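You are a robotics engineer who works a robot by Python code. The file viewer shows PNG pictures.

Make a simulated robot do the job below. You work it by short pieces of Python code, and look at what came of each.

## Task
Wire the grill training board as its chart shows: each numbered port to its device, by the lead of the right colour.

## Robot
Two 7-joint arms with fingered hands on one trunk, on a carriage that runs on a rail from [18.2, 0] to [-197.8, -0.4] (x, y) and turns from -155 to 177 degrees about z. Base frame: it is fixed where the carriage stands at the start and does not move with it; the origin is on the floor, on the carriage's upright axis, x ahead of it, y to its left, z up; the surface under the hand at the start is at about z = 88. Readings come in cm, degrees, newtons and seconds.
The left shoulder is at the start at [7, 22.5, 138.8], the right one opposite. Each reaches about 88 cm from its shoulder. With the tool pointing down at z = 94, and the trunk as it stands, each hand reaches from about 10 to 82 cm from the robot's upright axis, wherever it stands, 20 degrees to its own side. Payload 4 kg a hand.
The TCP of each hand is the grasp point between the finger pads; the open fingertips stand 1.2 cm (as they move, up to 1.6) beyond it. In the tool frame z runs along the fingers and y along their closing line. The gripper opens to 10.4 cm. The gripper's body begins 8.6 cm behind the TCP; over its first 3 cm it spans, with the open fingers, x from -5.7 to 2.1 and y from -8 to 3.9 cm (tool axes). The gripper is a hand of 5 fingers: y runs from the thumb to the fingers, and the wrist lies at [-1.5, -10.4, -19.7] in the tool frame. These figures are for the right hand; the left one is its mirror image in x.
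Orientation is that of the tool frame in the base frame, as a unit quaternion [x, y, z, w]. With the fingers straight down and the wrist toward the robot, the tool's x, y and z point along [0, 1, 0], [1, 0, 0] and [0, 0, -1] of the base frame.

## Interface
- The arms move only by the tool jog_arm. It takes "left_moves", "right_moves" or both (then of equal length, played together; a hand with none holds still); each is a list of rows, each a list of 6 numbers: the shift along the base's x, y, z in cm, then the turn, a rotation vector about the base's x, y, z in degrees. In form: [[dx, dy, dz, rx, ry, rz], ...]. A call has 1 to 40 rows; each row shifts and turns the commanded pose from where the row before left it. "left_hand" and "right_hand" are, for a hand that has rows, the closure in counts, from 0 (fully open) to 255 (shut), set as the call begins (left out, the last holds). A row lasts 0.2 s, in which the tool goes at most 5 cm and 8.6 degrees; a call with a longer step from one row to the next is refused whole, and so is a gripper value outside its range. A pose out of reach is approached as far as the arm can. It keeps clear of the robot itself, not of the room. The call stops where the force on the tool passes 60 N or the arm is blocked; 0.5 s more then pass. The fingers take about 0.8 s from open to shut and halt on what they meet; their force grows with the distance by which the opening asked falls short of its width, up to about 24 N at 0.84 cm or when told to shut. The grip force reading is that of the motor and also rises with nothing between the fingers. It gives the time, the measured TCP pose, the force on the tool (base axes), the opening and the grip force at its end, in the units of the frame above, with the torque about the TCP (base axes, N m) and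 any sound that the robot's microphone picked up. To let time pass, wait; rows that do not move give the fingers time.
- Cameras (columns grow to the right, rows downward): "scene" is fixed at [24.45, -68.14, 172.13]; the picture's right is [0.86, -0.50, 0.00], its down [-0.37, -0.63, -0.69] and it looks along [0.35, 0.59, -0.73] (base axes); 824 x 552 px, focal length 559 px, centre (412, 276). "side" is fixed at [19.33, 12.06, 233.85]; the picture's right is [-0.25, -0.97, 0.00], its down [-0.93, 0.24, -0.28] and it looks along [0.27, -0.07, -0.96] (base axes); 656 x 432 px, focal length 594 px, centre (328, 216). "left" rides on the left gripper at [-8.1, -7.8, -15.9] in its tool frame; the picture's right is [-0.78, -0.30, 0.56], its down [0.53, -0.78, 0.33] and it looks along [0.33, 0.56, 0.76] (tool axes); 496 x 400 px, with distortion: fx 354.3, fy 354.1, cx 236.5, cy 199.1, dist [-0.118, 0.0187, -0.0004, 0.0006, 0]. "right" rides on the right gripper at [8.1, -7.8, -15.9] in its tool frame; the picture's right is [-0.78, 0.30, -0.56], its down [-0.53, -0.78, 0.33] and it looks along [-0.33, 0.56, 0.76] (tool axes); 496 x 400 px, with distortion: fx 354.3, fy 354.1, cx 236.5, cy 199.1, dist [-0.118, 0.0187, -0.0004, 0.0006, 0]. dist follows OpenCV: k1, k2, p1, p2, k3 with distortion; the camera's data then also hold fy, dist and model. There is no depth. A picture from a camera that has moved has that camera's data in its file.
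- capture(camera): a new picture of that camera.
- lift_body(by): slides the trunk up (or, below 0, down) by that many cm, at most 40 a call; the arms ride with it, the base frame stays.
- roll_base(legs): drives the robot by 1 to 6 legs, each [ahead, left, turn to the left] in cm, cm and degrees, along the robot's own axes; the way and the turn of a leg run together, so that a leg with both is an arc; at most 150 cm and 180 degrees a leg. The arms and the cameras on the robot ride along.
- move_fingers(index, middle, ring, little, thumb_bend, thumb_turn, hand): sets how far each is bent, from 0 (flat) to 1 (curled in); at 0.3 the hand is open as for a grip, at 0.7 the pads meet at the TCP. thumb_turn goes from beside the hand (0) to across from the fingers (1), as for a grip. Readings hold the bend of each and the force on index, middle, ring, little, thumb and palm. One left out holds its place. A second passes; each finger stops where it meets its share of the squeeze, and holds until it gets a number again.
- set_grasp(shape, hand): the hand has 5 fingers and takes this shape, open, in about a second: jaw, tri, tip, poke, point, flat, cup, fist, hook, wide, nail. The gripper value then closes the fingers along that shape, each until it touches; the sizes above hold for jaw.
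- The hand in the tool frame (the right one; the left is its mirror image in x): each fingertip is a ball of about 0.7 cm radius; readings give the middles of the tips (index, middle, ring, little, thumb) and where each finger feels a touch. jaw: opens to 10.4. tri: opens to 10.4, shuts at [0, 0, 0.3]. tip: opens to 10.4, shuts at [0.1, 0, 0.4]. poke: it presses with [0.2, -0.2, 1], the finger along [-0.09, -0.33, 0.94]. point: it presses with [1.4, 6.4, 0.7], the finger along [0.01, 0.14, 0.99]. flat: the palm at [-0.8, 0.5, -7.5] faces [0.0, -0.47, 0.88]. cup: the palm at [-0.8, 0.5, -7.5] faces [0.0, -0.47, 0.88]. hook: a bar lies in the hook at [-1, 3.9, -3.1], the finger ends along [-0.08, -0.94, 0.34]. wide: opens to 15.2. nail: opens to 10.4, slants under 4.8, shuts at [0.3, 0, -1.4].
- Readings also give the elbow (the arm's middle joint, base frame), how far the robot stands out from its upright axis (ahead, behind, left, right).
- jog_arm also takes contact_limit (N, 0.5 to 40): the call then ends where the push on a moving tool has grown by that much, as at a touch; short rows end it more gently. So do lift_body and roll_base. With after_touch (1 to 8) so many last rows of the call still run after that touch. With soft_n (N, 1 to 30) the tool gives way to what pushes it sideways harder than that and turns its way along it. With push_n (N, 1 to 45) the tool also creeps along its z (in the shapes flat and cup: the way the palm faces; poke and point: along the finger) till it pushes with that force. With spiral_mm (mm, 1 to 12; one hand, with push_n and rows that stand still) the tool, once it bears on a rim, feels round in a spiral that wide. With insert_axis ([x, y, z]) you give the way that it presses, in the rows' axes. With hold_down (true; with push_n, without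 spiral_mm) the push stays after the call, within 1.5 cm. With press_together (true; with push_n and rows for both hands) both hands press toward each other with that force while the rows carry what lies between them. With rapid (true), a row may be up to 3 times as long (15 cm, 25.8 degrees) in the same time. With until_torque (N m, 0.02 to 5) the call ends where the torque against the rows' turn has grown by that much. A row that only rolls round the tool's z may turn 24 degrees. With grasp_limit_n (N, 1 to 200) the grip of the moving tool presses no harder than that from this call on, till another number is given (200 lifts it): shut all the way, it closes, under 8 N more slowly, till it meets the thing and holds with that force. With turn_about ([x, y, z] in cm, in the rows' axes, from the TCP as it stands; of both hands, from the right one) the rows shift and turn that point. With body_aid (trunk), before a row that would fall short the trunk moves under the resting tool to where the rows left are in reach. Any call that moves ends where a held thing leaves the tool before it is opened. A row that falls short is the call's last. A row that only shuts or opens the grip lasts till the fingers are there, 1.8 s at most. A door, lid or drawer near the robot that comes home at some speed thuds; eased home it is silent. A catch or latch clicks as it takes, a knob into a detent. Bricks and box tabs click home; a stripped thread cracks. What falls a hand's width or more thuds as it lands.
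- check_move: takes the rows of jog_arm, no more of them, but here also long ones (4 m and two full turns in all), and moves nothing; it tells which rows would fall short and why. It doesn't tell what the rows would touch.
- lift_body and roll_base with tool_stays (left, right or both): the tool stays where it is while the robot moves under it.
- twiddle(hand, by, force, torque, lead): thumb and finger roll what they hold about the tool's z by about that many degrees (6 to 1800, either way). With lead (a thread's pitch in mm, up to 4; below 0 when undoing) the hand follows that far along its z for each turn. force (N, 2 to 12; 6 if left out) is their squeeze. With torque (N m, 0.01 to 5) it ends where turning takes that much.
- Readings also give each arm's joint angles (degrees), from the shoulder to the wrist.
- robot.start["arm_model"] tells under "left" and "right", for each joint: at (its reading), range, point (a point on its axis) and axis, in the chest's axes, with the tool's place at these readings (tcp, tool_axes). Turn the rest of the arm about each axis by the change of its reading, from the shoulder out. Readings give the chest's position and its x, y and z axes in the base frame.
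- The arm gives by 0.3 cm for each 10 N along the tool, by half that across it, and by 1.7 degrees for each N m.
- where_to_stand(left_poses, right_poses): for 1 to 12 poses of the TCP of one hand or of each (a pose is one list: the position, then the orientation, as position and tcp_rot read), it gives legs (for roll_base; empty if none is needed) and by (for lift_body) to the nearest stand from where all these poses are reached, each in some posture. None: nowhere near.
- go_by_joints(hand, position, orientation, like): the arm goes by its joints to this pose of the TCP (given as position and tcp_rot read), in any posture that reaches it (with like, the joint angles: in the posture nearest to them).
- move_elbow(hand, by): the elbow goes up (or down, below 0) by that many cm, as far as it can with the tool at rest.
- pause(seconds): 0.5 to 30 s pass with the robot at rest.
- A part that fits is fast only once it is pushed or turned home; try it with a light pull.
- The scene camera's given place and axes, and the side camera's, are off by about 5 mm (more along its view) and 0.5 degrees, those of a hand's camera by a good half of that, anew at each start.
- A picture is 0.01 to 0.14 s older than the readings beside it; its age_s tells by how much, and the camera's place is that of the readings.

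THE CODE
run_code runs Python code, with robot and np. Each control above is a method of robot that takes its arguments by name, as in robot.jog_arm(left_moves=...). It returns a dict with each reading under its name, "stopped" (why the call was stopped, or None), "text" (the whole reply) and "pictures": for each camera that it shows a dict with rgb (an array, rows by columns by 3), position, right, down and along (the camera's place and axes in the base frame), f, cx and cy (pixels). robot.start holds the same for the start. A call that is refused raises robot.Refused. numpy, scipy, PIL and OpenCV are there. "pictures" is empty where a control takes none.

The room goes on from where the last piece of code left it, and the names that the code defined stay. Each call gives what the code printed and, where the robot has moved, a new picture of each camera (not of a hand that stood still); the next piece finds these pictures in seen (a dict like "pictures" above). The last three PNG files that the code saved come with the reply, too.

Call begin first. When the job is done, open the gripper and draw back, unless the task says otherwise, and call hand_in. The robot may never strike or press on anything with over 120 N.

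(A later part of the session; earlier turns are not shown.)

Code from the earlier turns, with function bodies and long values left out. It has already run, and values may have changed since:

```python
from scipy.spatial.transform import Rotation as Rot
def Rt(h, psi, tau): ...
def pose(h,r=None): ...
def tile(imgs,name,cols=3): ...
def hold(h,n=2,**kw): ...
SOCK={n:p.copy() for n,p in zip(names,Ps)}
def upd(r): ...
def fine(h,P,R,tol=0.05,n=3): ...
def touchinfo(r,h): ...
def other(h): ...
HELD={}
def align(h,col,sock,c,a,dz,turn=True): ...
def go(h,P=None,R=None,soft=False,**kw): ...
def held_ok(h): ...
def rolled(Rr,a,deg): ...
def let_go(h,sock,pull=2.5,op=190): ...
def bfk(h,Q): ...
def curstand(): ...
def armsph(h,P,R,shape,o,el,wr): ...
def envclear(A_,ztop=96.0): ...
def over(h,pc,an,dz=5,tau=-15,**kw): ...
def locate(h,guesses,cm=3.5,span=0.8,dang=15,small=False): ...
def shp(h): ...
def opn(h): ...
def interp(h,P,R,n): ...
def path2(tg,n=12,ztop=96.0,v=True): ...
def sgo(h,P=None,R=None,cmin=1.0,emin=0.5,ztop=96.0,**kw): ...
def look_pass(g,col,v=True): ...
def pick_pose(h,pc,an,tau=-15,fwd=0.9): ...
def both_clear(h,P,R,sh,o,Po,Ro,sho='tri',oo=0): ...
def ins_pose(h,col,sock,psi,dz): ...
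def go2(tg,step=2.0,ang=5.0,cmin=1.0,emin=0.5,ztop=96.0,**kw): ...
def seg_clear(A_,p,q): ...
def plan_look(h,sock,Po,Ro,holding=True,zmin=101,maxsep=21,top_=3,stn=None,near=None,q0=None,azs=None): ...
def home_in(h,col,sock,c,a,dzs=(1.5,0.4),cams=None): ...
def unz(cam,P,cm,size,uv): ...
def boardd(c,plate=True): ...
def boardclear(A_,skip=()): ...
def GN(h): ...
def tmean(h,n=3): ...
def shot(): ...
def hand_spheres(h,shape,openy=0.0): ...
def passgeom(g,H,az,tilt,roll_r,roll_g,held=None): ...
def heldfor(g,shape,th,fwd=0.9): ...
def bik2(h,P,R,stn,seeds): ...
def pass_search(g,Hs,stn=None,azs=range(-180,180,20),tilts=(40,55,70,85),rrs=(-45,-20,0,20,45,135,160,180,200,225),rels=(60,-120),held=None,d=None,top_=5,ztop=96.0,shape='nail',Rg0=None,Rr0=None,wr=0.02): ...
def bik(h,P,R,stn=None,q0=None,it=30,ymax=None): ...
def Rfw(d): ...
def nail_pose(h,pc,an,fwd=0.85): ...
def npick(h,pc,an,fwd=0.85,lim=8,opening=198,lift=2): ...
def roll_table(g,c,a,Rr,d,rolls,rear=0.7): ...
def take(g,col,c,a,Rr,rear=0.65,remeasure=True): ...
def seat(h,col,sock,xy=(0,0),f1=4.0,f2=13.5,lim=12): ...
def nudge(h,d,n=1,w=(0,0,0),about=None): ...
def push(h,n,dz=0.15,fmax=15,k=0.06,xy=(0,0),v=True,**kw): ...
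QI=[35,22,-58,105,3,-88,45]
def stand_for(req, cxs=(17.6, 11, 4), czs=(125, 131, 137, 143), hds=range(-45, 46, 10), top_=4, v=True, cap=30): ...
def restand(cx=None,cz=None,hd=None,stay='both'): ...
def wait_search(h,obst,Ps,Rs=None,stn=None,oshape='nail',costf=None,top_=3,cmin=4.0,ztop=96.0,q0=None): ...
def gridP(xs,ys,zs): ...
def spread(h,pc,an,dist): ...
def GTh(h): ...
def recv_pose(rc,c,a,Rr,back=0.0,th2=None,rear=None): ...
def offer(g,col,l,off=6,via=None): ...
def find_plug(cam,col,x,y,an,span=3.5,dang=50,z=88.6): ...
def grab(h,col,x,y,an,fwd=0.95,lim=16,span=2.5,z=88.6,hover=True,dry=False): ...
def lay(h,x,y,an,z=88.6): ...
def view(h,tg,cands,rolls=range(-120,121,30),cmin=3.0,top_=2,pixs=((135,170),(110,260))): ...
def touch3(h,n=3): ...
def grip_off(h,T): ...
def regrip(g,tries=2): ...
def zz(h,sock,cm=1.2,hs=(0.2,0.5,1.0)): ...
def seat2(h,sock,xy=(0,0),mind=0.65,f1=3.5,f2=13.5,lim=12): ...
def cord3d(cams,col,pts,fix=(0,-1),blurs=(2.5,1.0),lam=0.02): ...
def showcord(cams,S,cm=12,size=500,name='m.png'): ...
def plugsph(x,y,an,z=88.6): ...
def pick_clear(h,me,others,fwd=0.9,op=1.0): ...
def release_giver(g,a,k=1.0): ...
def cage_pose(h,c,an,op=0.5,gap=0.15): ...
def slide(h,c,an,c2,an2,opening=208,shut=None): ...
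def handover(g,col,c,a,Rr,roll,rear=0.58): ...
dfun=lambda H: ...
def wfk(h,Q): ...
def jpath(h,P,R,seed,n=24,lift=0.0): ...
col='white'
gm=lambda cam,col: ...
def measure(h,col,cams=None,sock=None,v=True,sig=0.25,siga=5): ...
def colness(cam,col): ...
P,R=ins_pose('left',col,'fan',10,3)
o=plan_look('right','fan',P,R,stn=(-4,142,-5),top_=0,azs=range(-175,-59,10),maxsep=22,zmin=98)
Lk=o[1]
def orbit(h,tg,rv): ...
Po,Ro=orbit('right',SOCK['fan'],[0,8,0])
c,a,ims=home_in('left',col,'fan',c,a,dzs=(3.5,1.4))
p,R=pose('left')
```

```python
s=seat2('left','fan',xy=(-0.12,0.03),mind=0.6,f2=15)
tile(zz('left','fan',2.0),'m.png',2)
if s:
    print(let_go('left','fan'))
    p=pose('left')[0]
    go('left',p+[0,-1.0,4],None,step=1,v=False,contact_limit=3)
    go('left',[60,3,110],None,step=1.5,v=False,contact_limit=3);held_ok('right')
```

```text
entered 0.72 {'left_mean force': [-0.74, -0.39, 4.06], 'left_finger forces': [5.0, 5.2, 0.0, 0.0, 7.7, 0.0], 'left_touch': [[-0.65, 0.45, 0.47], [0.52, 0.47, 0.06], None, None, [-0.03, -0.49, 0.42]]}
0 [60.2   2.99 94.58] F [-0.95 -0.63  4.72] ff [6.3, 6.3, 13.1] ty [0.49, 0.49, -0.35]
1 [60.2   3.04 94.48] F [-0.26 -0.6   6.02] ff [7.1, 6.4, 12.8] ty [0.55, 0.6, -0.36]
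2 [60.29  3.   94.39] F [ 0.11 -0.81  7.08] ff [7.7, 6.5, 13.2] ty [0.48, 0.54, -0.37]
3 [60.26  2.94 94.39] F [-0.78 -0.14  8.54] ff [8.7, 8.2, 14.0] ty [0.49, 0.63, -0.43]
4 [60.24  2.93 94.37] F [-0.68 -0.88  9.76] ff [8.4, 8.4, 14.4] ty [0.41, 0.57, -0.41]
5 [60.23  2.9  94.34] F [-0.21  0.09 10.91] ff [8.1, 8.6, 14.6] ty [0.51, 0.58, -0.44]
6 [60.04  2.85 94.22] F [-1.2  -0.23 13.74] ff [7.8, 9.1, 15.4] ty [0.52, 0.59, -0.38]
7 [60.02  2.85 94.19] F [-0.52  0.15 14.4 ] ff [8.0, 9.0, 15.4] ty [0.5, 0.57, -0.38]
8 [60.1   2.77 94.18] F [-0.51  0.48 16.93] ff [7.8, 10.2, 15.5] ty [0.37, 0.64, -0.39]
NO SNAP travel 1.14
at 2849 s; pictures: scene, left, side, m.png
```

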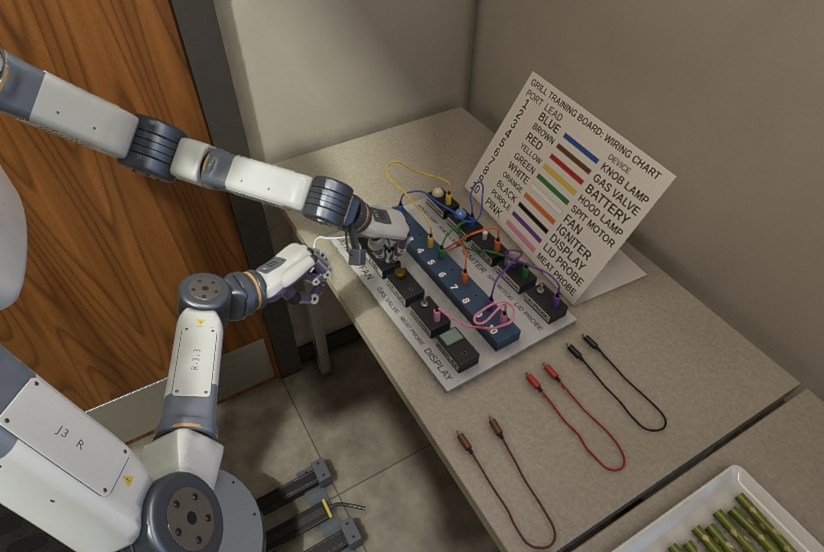

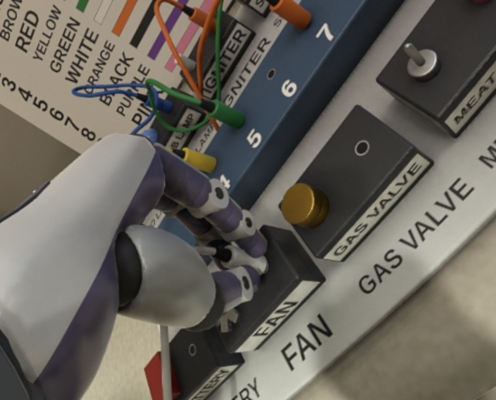

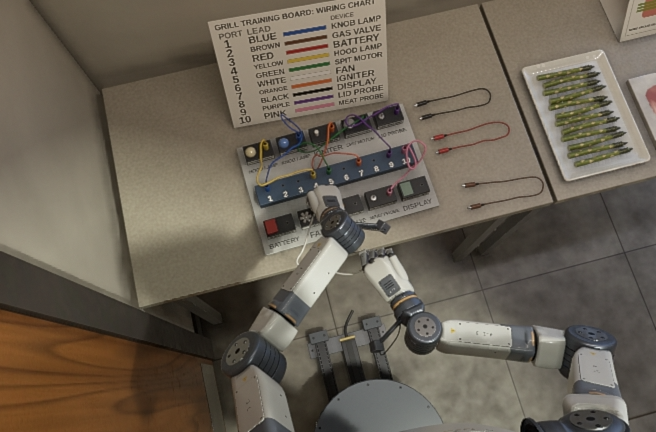

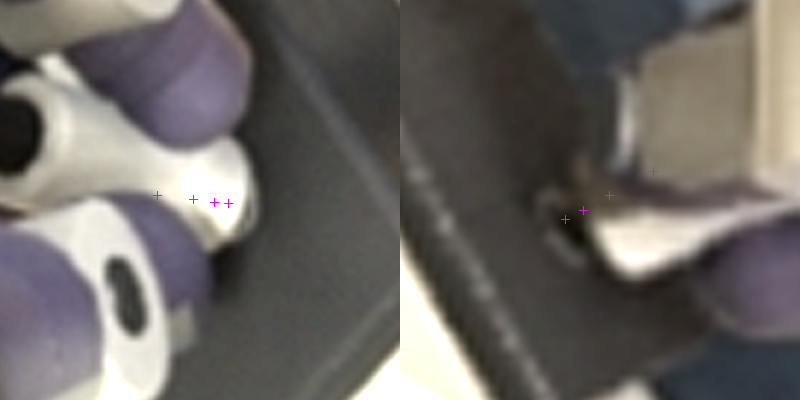

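```python
s=nudge('left',(0,0,0.25),2)
s=s or nudge('left',(0,0,0),2,w=(-1.7,-3,0),about=SOCK['fan']+[0,0,-0.3]);print(s)
tile(zz('left','fan',2.5,(0.5,1,2,3)),'m.png',2)
```

```text
[60.12  2.79 94.2 ] F [-1.5, -0.09, 13.23] [8.1, 9.3, 15.0] [[-0.66, 0.46, 0.46], [0.54, 0.53, 0.18], [0.14, -0.42, 0.31]]
[60.11  2.79 94.22] F [-0.48, 0.06, 10.17] [8.4, 9.2, 14.1] [[-0.66, 0.54, 0.51], [0.48, 0.62, 0.2], [0.14, -0.43, 0.27]]
[60.05  2.97 94.24] F [-0.12, -1.03, 9.36] [8.9, 8.9, 13.3] [[-0.69, 0.59, 0.57], [0.39, 0.58, 0.17], [0.02, -0.42, 0.29]]
[59.8  3.  94.2] F [-0.39, -1.37, 9.0] [9.3, 8.9, 13.0] [[-0.65, 0.48, 0.51], [0.51, 0.62, 0.26], [0.0, -0.34, 0.27]]
False
at 2852 s; pictures: scene, left, side, m.png
```

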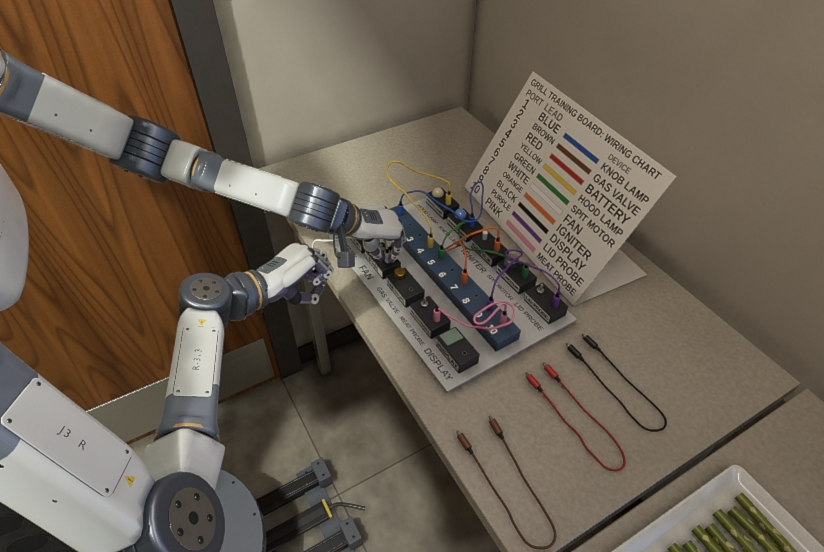

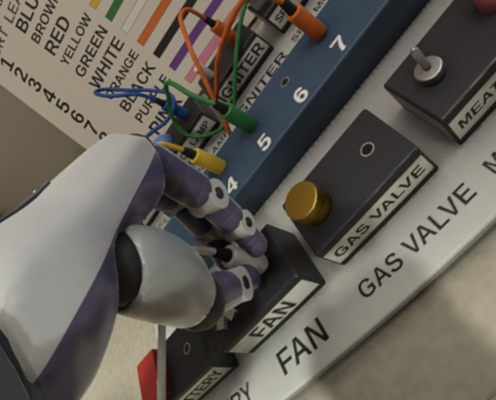

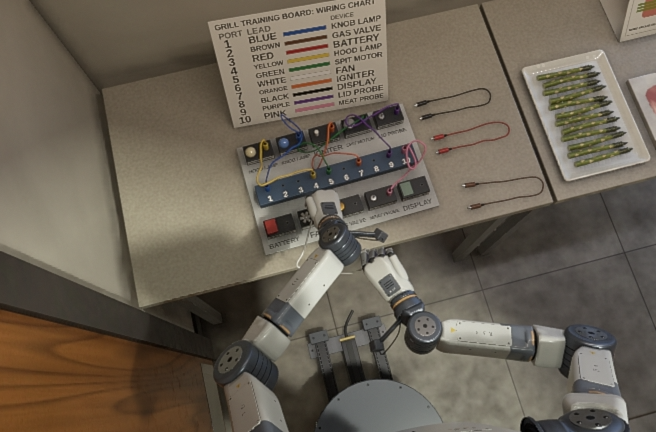

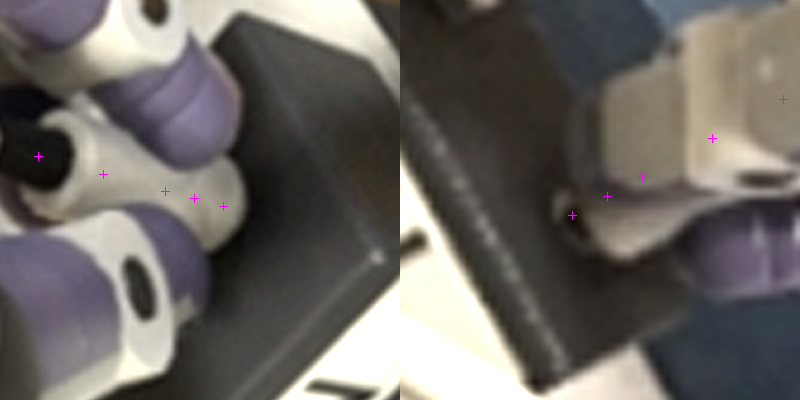

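```python
s=push('left',8,0.15,17);print(s)
tile(zz('left','fan',2.0),'m.png',2)
if s:
    print(let_go('left','fan'))
    p=pose('left')[0]
    go('left',p+[0,-1.0,4],None,step=1,v=False,contact_limit=3)
    go('left',[60,3,110],None,step=1.5,v=False,contact_limit=3);held_ok('right')
```

```text
0 [59.79  3.   94.18] F [-0.24 -0.43 10.87] ff [9.3, 9.2, 13.3] ty [0.58, 0.56, -0.4]
1 [59.79  2.98 94.15] F [-0.38 -0.13 12.47] ff [9.1, 9.5, 13.5] ty [0.55, 0.55, -0.34]
  >> heard: snap
2 [59.86  3.01 93.87] F [ 0.17 -0.86  9.94] ff [9.6, 9.3, 13.2] ty [0.46, 0.59, -0.26]
True
pull [-0.91, -1.13, -4.21] rose 0.14 gf 11.5
open 2.52 [0.1, 0.0, 0.1, 0.0, 0.0, 0.0]
[59.95  3.13 97.82] None
True
right gf 15.6 touch [[0.18, 0.16, -1.15], None, None, None, [0.18, -0.87, -1.29]]
at 2870 s; pictures: scene, left, side, m.png
```

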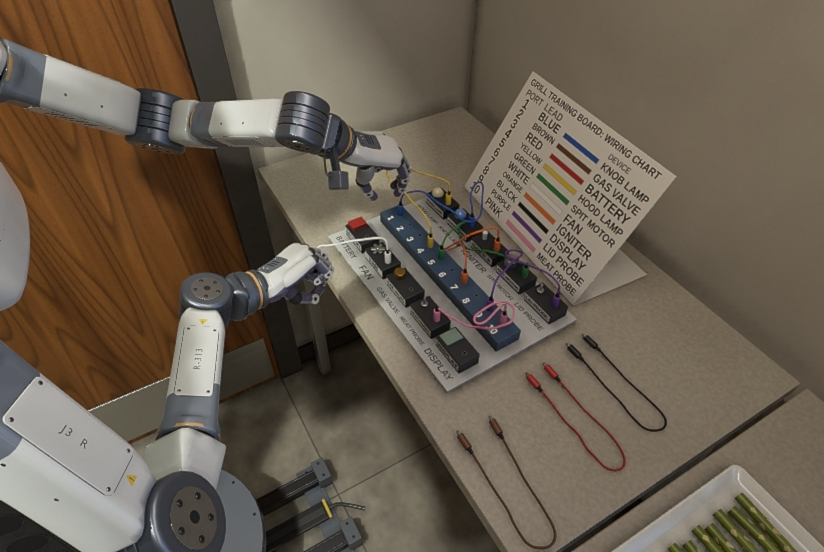

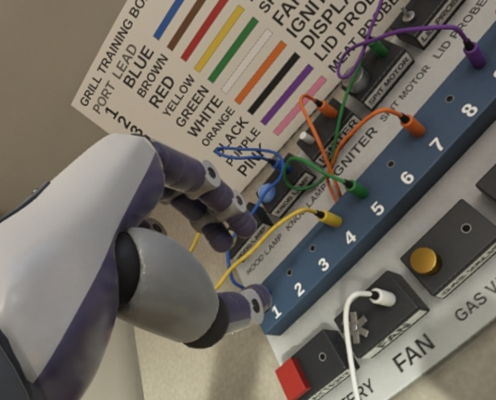

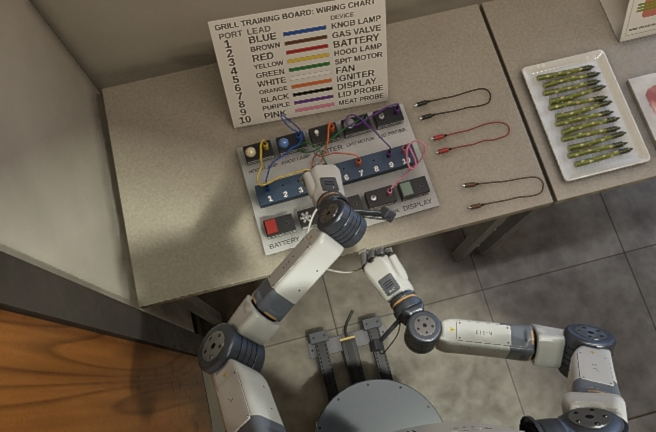

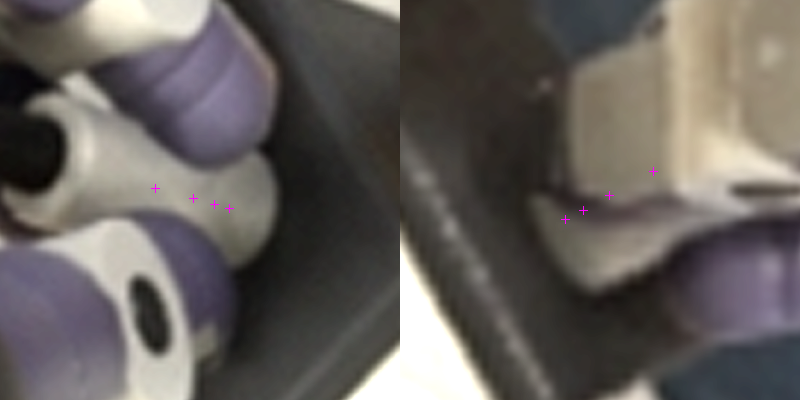

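```python
c,a,tip,ims=measure('right',col,['right'],sig=0.15);tile(ims,'m.png')
Hs=gridP((52,56),(-2,3),(106,))
out=pass_search('right',Hs,azs=range(-140,21,20),tilts=(40,55),rrs=(0,15,30,45),rels=(-127,),d=(-0.3,0.85,-0.4),Rg0=pose('right')[1],Rr0=pose('left')[1],top_=6,ztop=97)
l2=(np.array([55,-1,106.]),-70,42,36,163)
a,Pg,Rg,Pr,Rr=passgeom('right',*l2);print(Pg,Pr,Rr[:,2])
_=path2({'left':(Pr-11*Rr[:,2],Rr),'right':(Pg,Rg)})
```

```text
meas tip [ 44.04  -6.2  103.09] axis [ 0.32 -0.78  0.54]  [[6.3, 4.7, 3.1]] nref [0] tool [ 1.07 -0.56 -1.06] [-0.99  0.13 -0.1 ] pinch [ 0.18 -0.36 -1.18] gf 15.9
2.6 (array([ 52.,  -2., 106.]), -60, 40, 30, 157) marg 33 env 5.1 ley 30 cord -19 far 2.9 rot 98 30 [ 55.  10. -57.  43. 101. -76.  -3.] [ 24.  18. -52. 109. -15. -73.  70.]
2.6 (array([ 52.,   3., 106.]), -60, 40, 30, 157) marg 27 env 5.1 ley 26 cord -19 far 2.9 rot 98 30 [ 56.   4. -58.  40. 100. -73.  -2.] [  8.   9. -29. 113. -15. -65.  46.]
2.6 (array([ 52.,  -2., 106.]), -40, 40, 45, 172) marg 29 env 5.5 ley 25 cord -17 far 2.9 rot 96 32 [ 57.   6. -55.  34. 104. -80. -21.] [ 19.  10. -52. 105. -35. -77.  71.]
2.6 (array([ 52.,   3., 106.]), -40, 55, 45, 172) marg 28 env 7.0 ley 24 cord -13 far 2.9 rot 82 46 [ 57.   7. -62.  51.  93. -68.  -9.] [ -2.   5. -30. 110. -49. -47.  71.]
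2.6 (array([ 52.,  -2., 106.]), -60, 55, 30, 157) marg 34 env 6.4 ley 27 cord -16 far 2.9 rot 86 44 [ 58.  14. -64.  57.  90. -71.   9.] [  7.  11. -35. 110. -23. -51.  66.]
2.6 (array([ 52.,   3., 106.]), -60, 55, 30, 157) marg 30 env 6.4 ley 25 cord -16 far 2.9 rot 86 44 [ 59.   8. -66.  53.  89. -68.  12.] [ -1.   7. -22. 113. -13. -45.  49.]
[ 54.99  -0.76 104.41] [ 54.7   -0.46 106.61] [ 0.34 -0.3  -0.89]
path: hands 2.6 (end 8.3) | left marg 20 ely 37 env [20.4 12.4 32.2  8.3] | right marg 33 ely -32 env [14.5  6.5 30.6 50.3]
at 2871 s; pictures: scene, side, m.png
```

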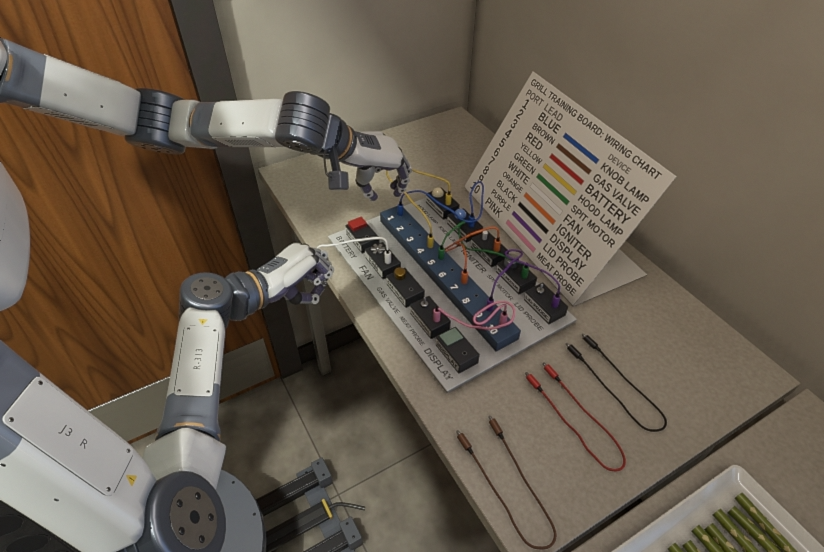

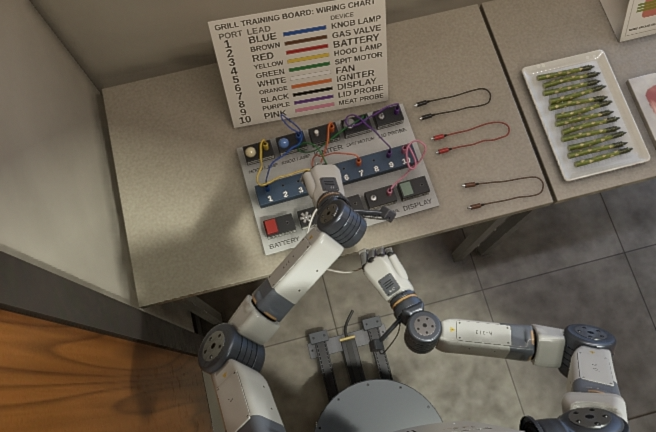

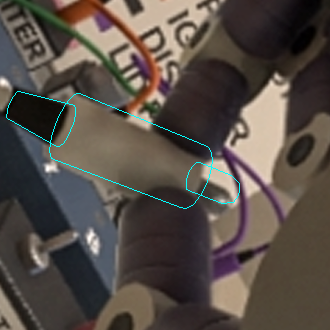

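```python
v=np.array([-1.,0.02,-0.08]);HELD['right']=(np.array([1.15,-0.55,-1.12]),v/np.linalg.norm(v))
l2=(np.array([54,-1,106.]),-62,48,32,159)
a,Pg,Rg,Pr,Rr=passgeom('right',*l2)
sgo('left',Pr-11*Rr[:,2]+[3,4,0],Rr,v=False)
go2({'left':(Pr-11*Rr[:,2],Rr),'right':(Pg,Rg)},step=1.5,ang=4)
c,a,Rr=offer('right',col,l2)
```

```text
path: hands 10.4 (end 12.3) | left marg 19 ely 38 env [20.4 12.4 32.2  7.2]
path: hands 6.3 (end 8.6) | left marg 16 ely 38 env [26.1 19.3 42.2  7.3] | right marg 32 ely -29 env [14.9  6.9 30.4 50.3]
left p [ 48.89   3.22 115.86] z [ 0.4  -0.32 -0.86] y [0.91 0.09 0.39] F [0.3, -0.8, -0.6] w 2.52 gf 0.0 q [20.8, 26.7, -42.1, 127.7, -6.5, -74.3, 65.9] elb [17.73, 35.04, 113.67] stop: None
right p [ 53.97  -0.84 104.16] z [-0.63  0.44 -0.64] y [ 0.72  0.63 -0.28] F [0.1, 0.2, -0.5] w 0.3 gf 16.5 q [58.4, 9.8, -63.5, 43.3, 102.3, -68.9, -6.5] elb [30.03, -28.88, 125.26] stop: None
path: hands 8.7 (end 8.7) | right marg 32 ely -29 env [14.8  8.8 30.4 55.1]
right p [ 53.89  -0.86 104.43] z [-0.64  0.43 -0.63] y [ 0.71  0.64 -0.28] F [0.6, -1.0, 0.1] w 0.3 gf 15.9 q [58.8, 9.1, -63.3, 42.0, 102.7, -70.0, -7.3] elb [30.35, -28.44, 125.46] stop: None
right gf 16.0 touch [[0.24, 0.21, -1.11], None, None, None, [0.24, -0.96, -1.23]]
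path: hands 4.6 (end 4.6) | left marg 16 ely 35 env [21.8 15.6 41.1 10.4]
left p [ 51.28   1.58 111.79] z [ 0.4  -0.33 -0.86] y [0.92 0.08 0.39] F [-0.4, 0.7, 0.0] w 2.7 gf 0.0 q [20.3, 24.5, -44.4, 119.0, -9.8, -66.6, 67.7] elb [17.46, 33.9, 112.74] stop: None
meas tip [ 54.78  -2.42 104.65] axis [ 0.42 -0.65 -0.63]  [[7.4, 7.0, 1.7], [12.5, 2.8, 2.3]] nref [2, 4] tool [ 1.16 -0.55 -1.06] [-0.99  0.06 -0.15] pinch [ 0.2  -0.36 -1.22] gf 15.7
c [ 53.84  -0.95 106.07] cord [ 0.28  0.73 -0.63] 3.21 angle to rear 92
-20 clr 0.24 cord 26 68 marg 35 | -10 clr 0.18 cord 15 67 marg 37 | 0 clr 0.08 cord 4 66 marg 36 | 10 clr -0.01 cord -7 66 marg 37 | 20 clr -0.10 cord -18 67 marg 38 |
at 2884 s; pictures: scene, right, left, side, m.png
```

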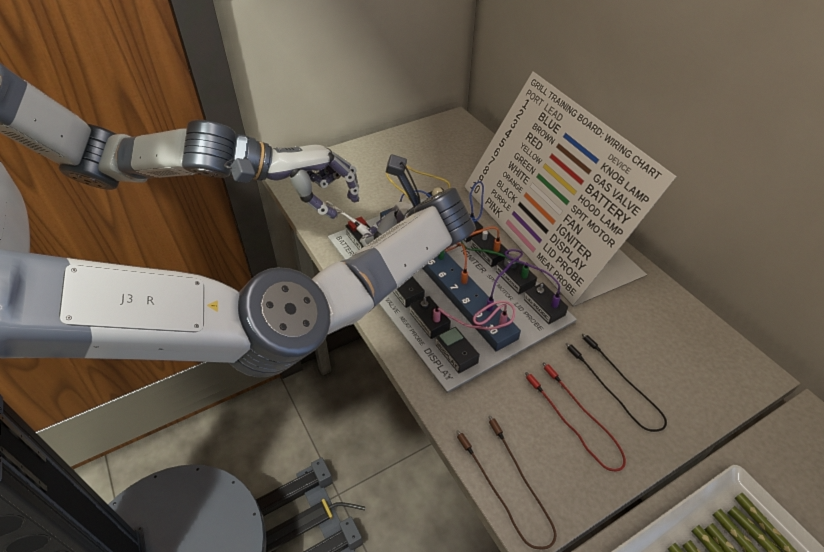

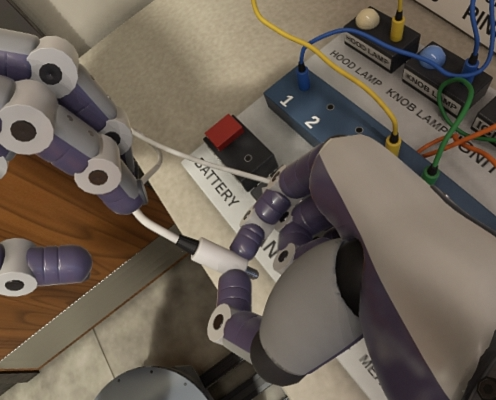

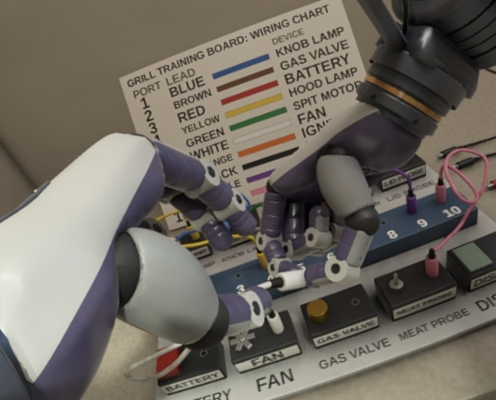

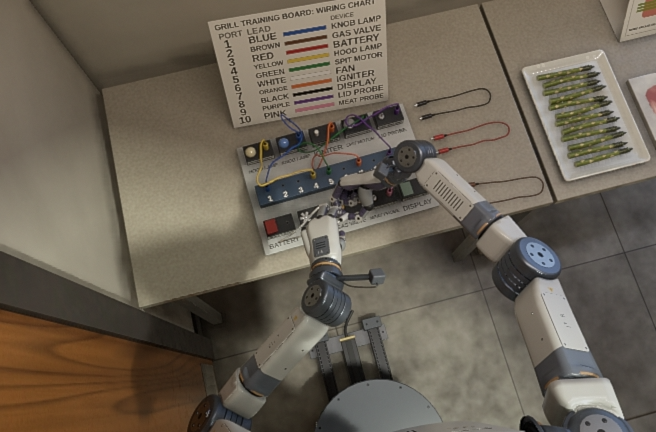

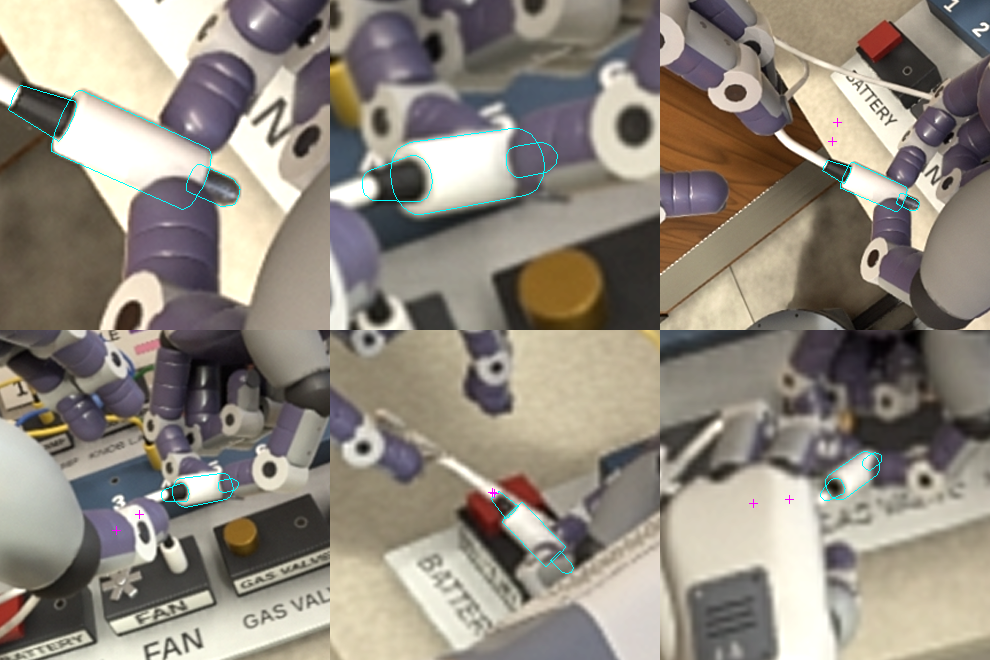

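```python
def handover2(g,col,c,a,Rr,roll,rear=0.6):
    rc=other(g);P_,R_=recv_pose(rc,c,a,rolled(Rr,a,roll),rear=rear);sgo(rc,P_-5*R_[:,2],R_,v=False,ztop=92)
    ok,c,a,ims=take(g,col,c,a,rolled(Rr,a,roll),rear=rear,remeasure=False);ok2=ok and regrip(g);print(ok,ok2)
    if ok2:
        release_giver(g,a);c,a,tip,im2=measure(rc,col,[rc,g]);ims=ims+im2
    tile(ims,'m.png');return ok2,c,a
ok,c,a=handover2('right',col,c,a,Rr,-12,rear=0.64)
```

```text
path: hands 4.6 (end 4.6) | left marg 25 ely 34 env [21.2 18.5 40.5 11.7]
clr 0.22
closed [4.7, 2.3, 0.0, 0.0, 5.5, 0.0] [[-0.57, 0.61, 0.56], [0.48, 0.67, 0.26], None, None, [-0.02, -0.46, 0.29]] giver [19.6, 0.0, 0.0, 0.0, 17.3, 0.1] [[0.21, 0.23, -1.04], None, None, None, [0.22, -0.91, -1.35]]
touch [[-0.64, 0.46, 0.56], [0.48, 0.57, 0.19], [-0.02, -0.4, 0.33]] centre [0.11 0.17] mid-index 0.11
True True
[('gas_f', 7.97), ('meat_f', 8.15), ('p7_p', 9.85)] [14.0, 14.7, 16.3]
released 5.8 [3.8, 3.1, 0.0, 0.0, 6.3, 0.0] [[-0.55, 0.5, 0.62], [0.63, 0.58, 0.18], None, None, [0.05, -0.46, 0.31]]
right hand would fall short: row 1 (row 1: the arm is stretched; short by 2.1 cm and 0.0 degrees; the last pose is in reach with the trunk moved by -5.0 cm; with body_aid the robot looks for a place from which the rows are in reach)
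Traceback (most recent call last):
  File "code359", line 5, in handover2
    release_giver(g,a);c,a,tip,im2=measure(rc,col,[rc,g]);ims=ims+im2
    ~~~~~~~~~~~~~^^^^^
  File "code230", line 6, in release_giver
    for P,s in zip(W,(0.75,1.5,2)): go(g,P,None,step=s,v=False)
                                    ~~^^^^^^^^^^^^^^^^^^^^^^^^^
  File "code48", line 4, in go
    r=_go(h,P,R,**kw)
  File "code19", line 34, in go
    print(c['text'].split('\n')[0]);raise RuntimeError('would fall short')
                                    ^^^^^^^^^^^^^^^^^^^^^^^^^^^^^^^^^^^^^^
RuntimeError: would fall short
at 2898 s; pictures: scene, right, left, side
```

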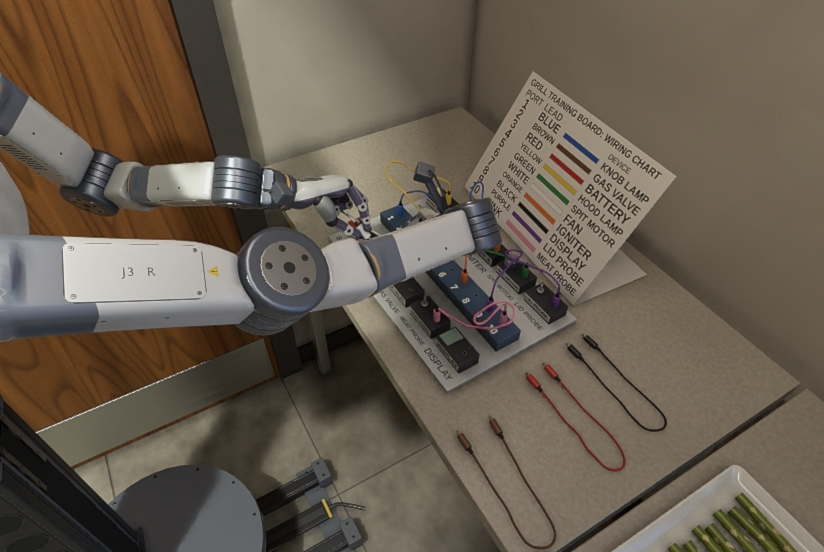

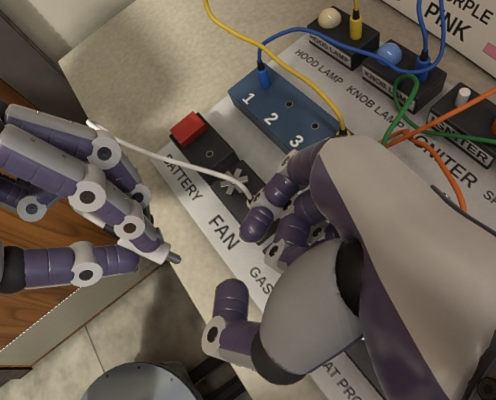

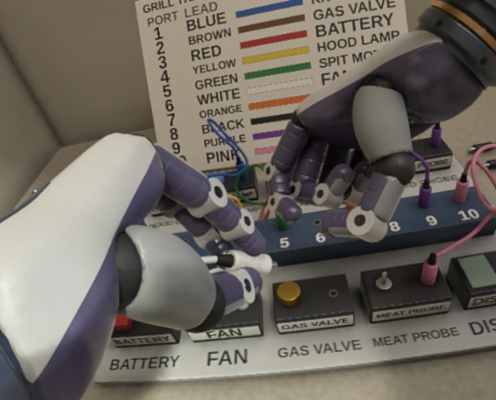

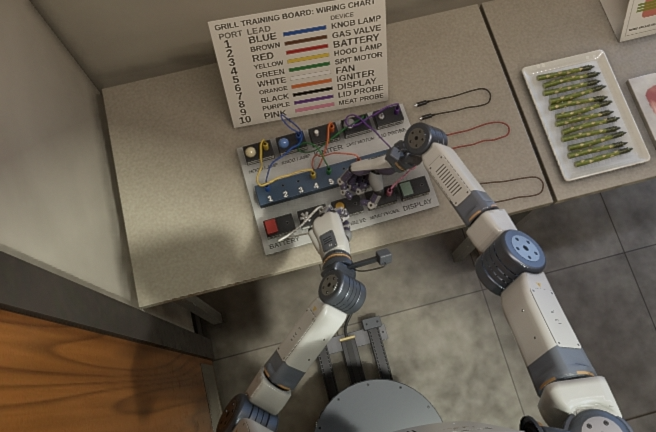

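```python
c,a,tip,ims=measure('left',col,['left','right']);tile(ims,'m.png')
P,R=ins_pose('left',col,'p6',5,3)
o=plan_look('right','p6',P,R,holding=False,top_=0,azs=range(-175,-59,10),q0=QI,stn=(4,142,-12))
Rn=pose('right')[1]
for x in o[:10]: print('%.1f'%x[0],x[1].round(1),x[3],'sin %.2f occ %.1f env %.1f clr %.1f'%x[4:8],'rot %.0f'%np.degrees(Rot.from_matrix(x[2]@Rn.T).magnitude()),x[8].round())
```

```text
meas tip [ 54.56  -2.27 104.5 ] axis [ 0.39 -0.61 -0.69]  [[10.1, 5.2, 2.5], [4.1, 7.8, 0.1]] nref [2, 3] tool [-0.31  0.04  0.78] [-0.31 -0.03  0.95] pinch [0.01 0.08 0.31] gf 6.1
5.8 [ 54.  -10.1 102.6] (36, -175, 12, 0) sin 0.80 occ 3.7 env 5.6 clr 3.9 rot 108 [ 18.  31. -69.  99. -85. -33.  84.]
5.8 [ 57.6  -4.6 102.2] (32, -175, 12, -90) sin 0.80 occ 3.7 env 3.1 clr 4.0 rot 150 [  48.   12. -102.   92.  -31.  -67.  -16.]
5.8 [ 53.9 -11.6 101.4] (36, -175, 12, -30) sin 0.80 occ 3.7 env 5.2 clr 3.9 rot 111 [ 32.  30. -84. 105. -48. -52.  38.]
6.0 [ 54.9 -12.6 102.6] (36, -175, 20, 30) sin 0.73 occ 3.2 env 5.1 clr 3.7 rot 94 [  5.  25. -49. 100. -83. -25. 101.]
6.1 [ 55.2 -13.6 102.1] (36, -165, 12, 0) sin 0.74 occ 3.7 env 4.5 clr 4.1 rot 104 [ -7.   4. -13.  94. -72.  29.  50.]
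6.1 [ 57.9  -7.6 102.3] (32, -165, 12, -90) sin 0.74 occ 3.7 env 3.7 clr 3.8 rot 149 [  49.   23. -101.   97.  -35.  -52.  -10.]
6.3 [ 53.7  -5.  103. ] (36, -175, 12, -90) sin 0.80 occ 3.7 env 5.7 clr 4.1 rot 150 [  45.   15. -103.   99.  -33.  -72.  -18.]
6.4 [ 54.9 -12.  102.8] (36, -165, 12, -60) sin 0.74 occ 3.7 env 6.0 clr 3.1 rot 128 [ 41.  34. -91. 106. -42. -43.  16.]
6.5 [ 53.5  -6.9 102.8] (36, -165, 12, -60) sin 0.74 occ 3.7 env 6.5 clr 3.2 rot 134 [ 43.  34. -93. 105. -43. -29.  13.]
6.5 [ 58.7 -10.3 102.4] (32, -155, 12, -90) sin 0.68 occ 3.8 env 4.1 clr 3.7 rot 149 [ 50.  31. -98.  98. -41. -33.  -1.]
at 2899 s; pictures: scene, side, m.png
```

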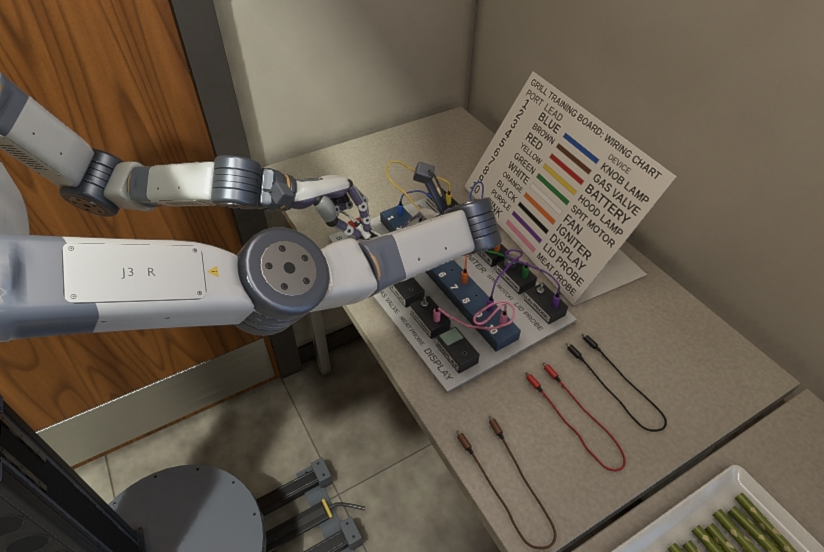

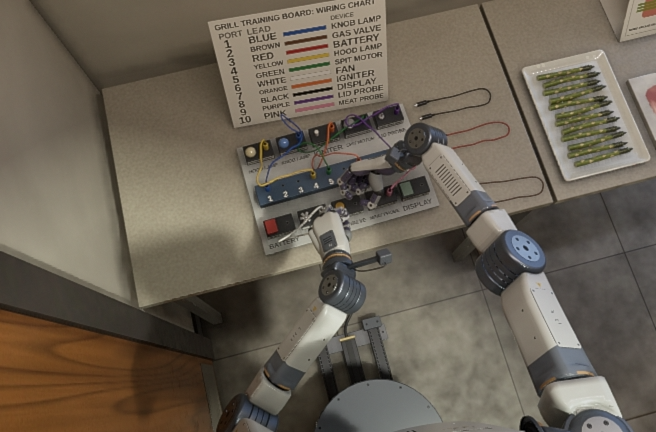

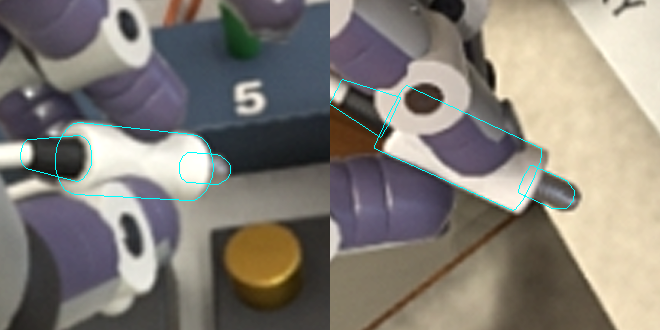

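```python
Lk=o[3]
sgo('right',[54,-13,107],None,v=False,ztop=98)
sgo('right',[52,-22,109],Rt('right',0,15),v=False,ztop=98)
restand(cx=4,cz=142,hd=-12)
upd(robot.move_elbow(hand='right',by=-10))
go2({'left':(P+[-4,1,9],R),'right':([53,-23,107],Lk[2])},step=1.5,ang=4,ztop=97)
go2({'left':(P+[0,0,4.5],R),'right':(Lk[1]+[-0.5,0,0.3],Lk[2])},step=1.5,ang=4)
held_ok('left')
c,a,tip,ims=measure('left',col,['left','right'],'p6');tile(ims,'m.png')
```

```text
path: hands 3.8 (end 9.5) | right marg 20 ely -25 env [14.7  4.7 27.8 57.8]
path: hands 9.5 (end 10.8) | right marg 37 ely -36 env [17.7  7.7 31.8 66.8]
stand [  2.9 142.2 -12.3] elbows [20.89, 31.65, 110.7] [19.1, -51.04, 128.08]
path: hands 7.1 (end 7.1) | left marg 21 ely 32 env [17.1  8.4 26.1 13.8] | right marg 26 ely -36 env [15.9 10.4 38.5 68.2]
left p [ 66.    -4.33 107.21] z [ 0.06  0.3  -0.95] y [ 1.   -0.09  0.03] F [0.3, 0.5, 0.8] w 0.29 gf 6.3 q [42.1, 7.9, -47.6, 84.3, -4.7, -94.5, 41.7] elb [38.44, 18.45, 118.01] stop: None
right p [ 52.96 -23.05 107.05] z [ 0.79  0.14 -0.59] y [0.57 0.17 0.8 ] F [0.0, 0.4, 0.5] w 2.24 gf 0.1 q [-6.7, 24.1, -21.1, 108.4, -21.9, -2.5, 38.4] elb [0.56, -36.17, 110.91] stop: None
path: hands 5.9 (end 7.8) | left marg 21 ely 19 env [13.3  5.3 20.4 26.9] | right marg 28 ely -25 env [11.8  7.1 36.8 58.5]
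left p [ 70.08  -5.42 102.5 ] z [ 0.05  0.3  -0.95] y [ 1.   -0.08  0.02] F [0.1, -0.2, -0.2] w 0.27 gf 6.0 q [44.6, 3.8, -47.6, 67.5, -5.6, -83.0, 43.0] elb [39.07, 16.0, 119.04] stop: None
right p [ 54.48 -12.5  102.83] z [ 0.79  0.14 -0.59] y [0.57 0.17 0.81] F [-0.6, 0.4, 0.3] w 2.24 gf 0.1 q [-7.5, 5.4, -23.9, 98.8, -30.1, 1.0, 28.8] elb [1.84, -25.04, 108.52] stop: None
left gf 6.1 touch [[-0.56, 0.5, 0.49], [0.49, 0.52, 0.33], None, None, [0.03, -0.37, 0.28]]
meas tip [70.15 -5.32 99.37] axis [-0.05 -0.05 -1.  ] ('off', array([-0.01,  0.12,  7.37])) [[5.6, 4.7, -0.1], [2.3, 5.8, 0.0]] nref [4, 1] tool [-0.07  0.19  0.95] [-0.36 -0.07  0.93] pinch [0.01 0.21 0.3 ] gf 6.7
at 2919 s; pictures: scene, right, left, side, m.png
```

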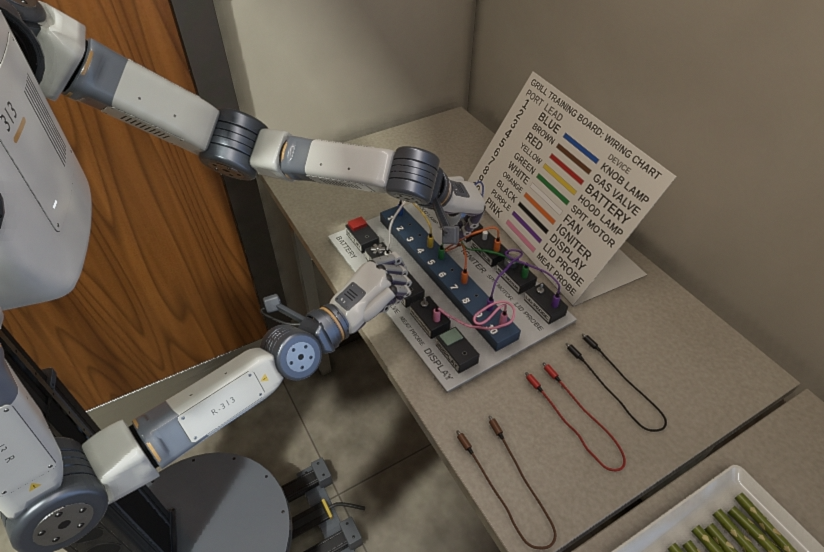

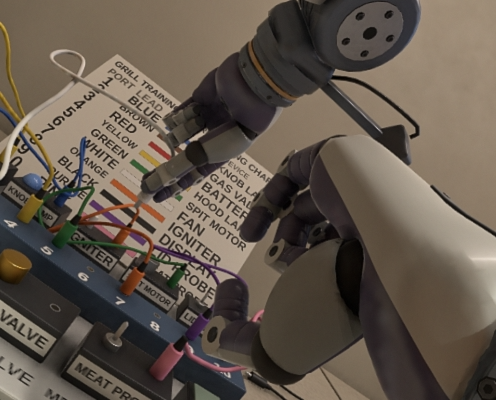

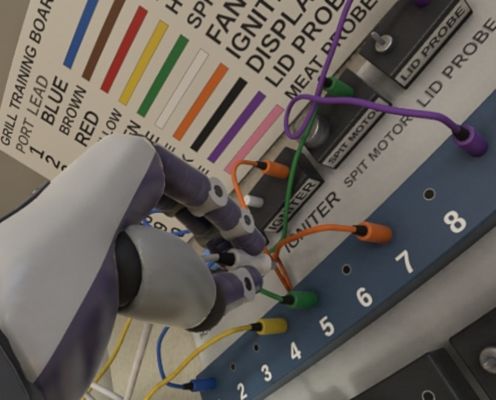

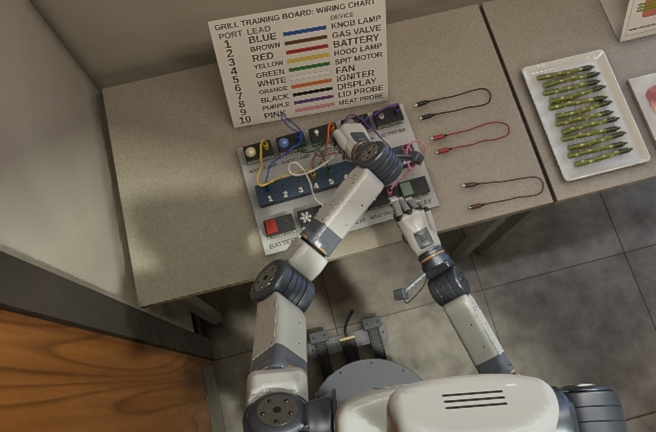

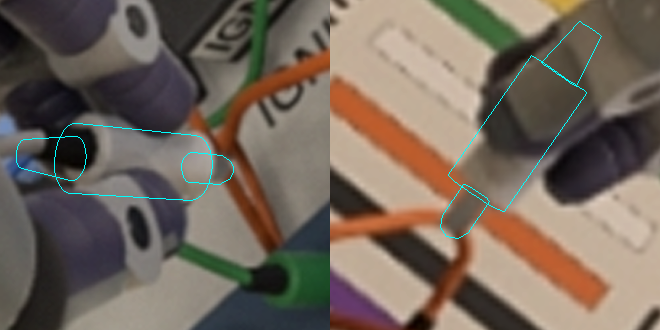

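```python
HELD['left']=(np.array([-0.31,0.08,0.78]),np.array([-0.31,-0.03,0.95])/np.linalg.norm([-0.31,-0.03,0.95]))
p,Rn=pose('left');c=p+Rn@HELD['left'][0];a=Rn@HELD['left'][1]
align('left',col,'p6',c,a,1.3,turn=False)
c,a,tip,ims=measure('left',col,['left','right'],'p6',sig=0.15,siga=4)
print(touchinfo(hold('left',2),'left'))
tile(ims+zz('left','p6',3.0,(0.5,1,2,3,4,5)),'m.png',2)
```

```text
meas tip [70.31 -5.17 93.29] axis [ 0.01  0.09 -1.  ] ('off', array([0.15, 0.27, 1.29])) [[8.6, 4.8, 2.5], [4.1, 7.4, -0.0]] nref [4, 1] tool [-0.27  0.09  0.87] [-0.22 -0.02  0.98] pinch [0.   0.2  0.26] gf 5.9
{'left_mean force': [0.13, 0.37, 1.22], 'left_finger forces': [4.2, 3.5, 0.1, 0.0, 6.1, 0.0], 'left_touch': [[-0.58, 0.46, 0.48], [0.48, 0.67, 0.31], None, None, [-0.05, -0.45, 0.31]]}
at 2923 s; pictures: scene, left, side, m.png
```

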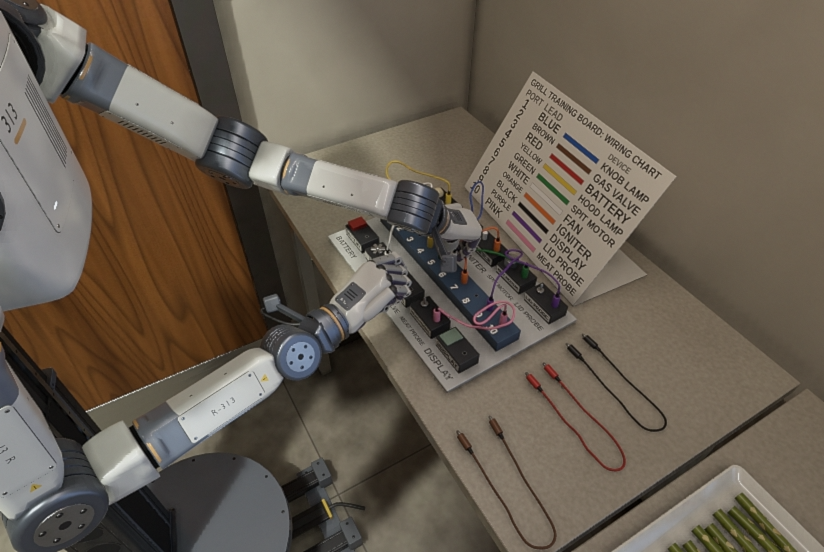

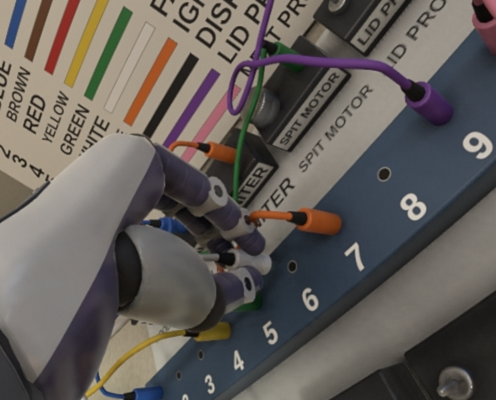

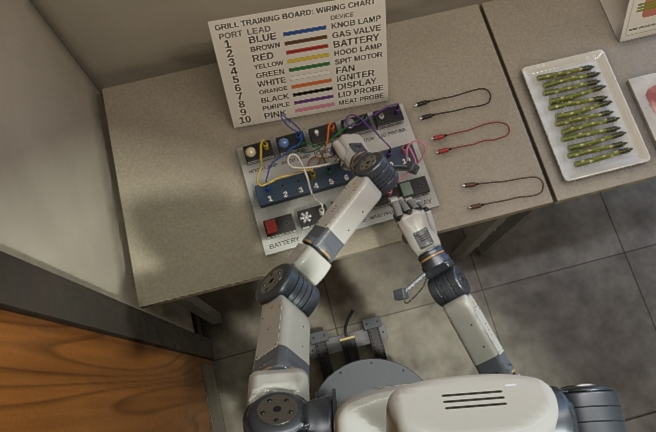

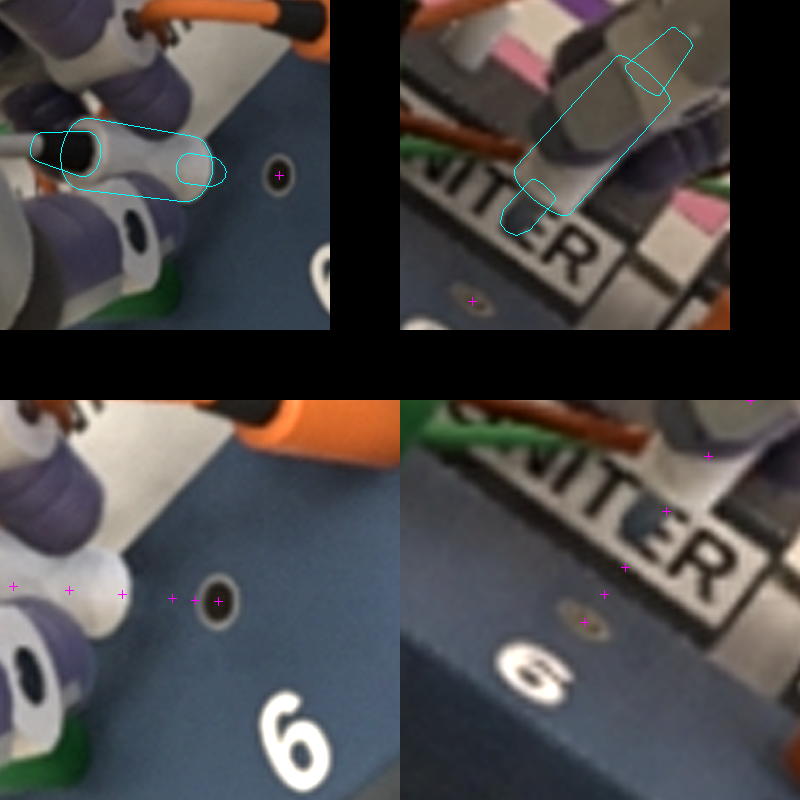

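```python
align('left',col,'p6',c,a,0.45)
c,a,tip,ims=measure('left',col,['left','right'],'p6',sig=0.15,siga=4)
print(touchinfo(hold('left',2),'left'))
tile(ims+zz('left','p6',1.6,(0.2,0.5,1,1.5,2)),'m.png',2)
```

```text
meas tip [70.18 -5.41 92.33] axis [-0.01  0.01 -1.  ] ('off', array([0.02, 0.03, 0.33])) [[9.3, 6.1, 2.6], [3.7, 4.5, 0.0]] nref [3, 1] tool [-0.21  0.23  0.87] [-0.22 -0.03  0.98] pinch [0.   0.18 0.31] gf 5.5
{'left_mean force': [-0.3, 0.58, 0.67], 'left_finger forces': [4.1, 3.5, 0.1, 0.0, 6.1, 0.0], 'left_touch': [[-0.54, 0.5, 0.49], [0.55, 0.56, 0.28], None, None, [-0.08, -0.43, 0.31]]}
at 2926 s; pictures: scene, left, side, m.png
```

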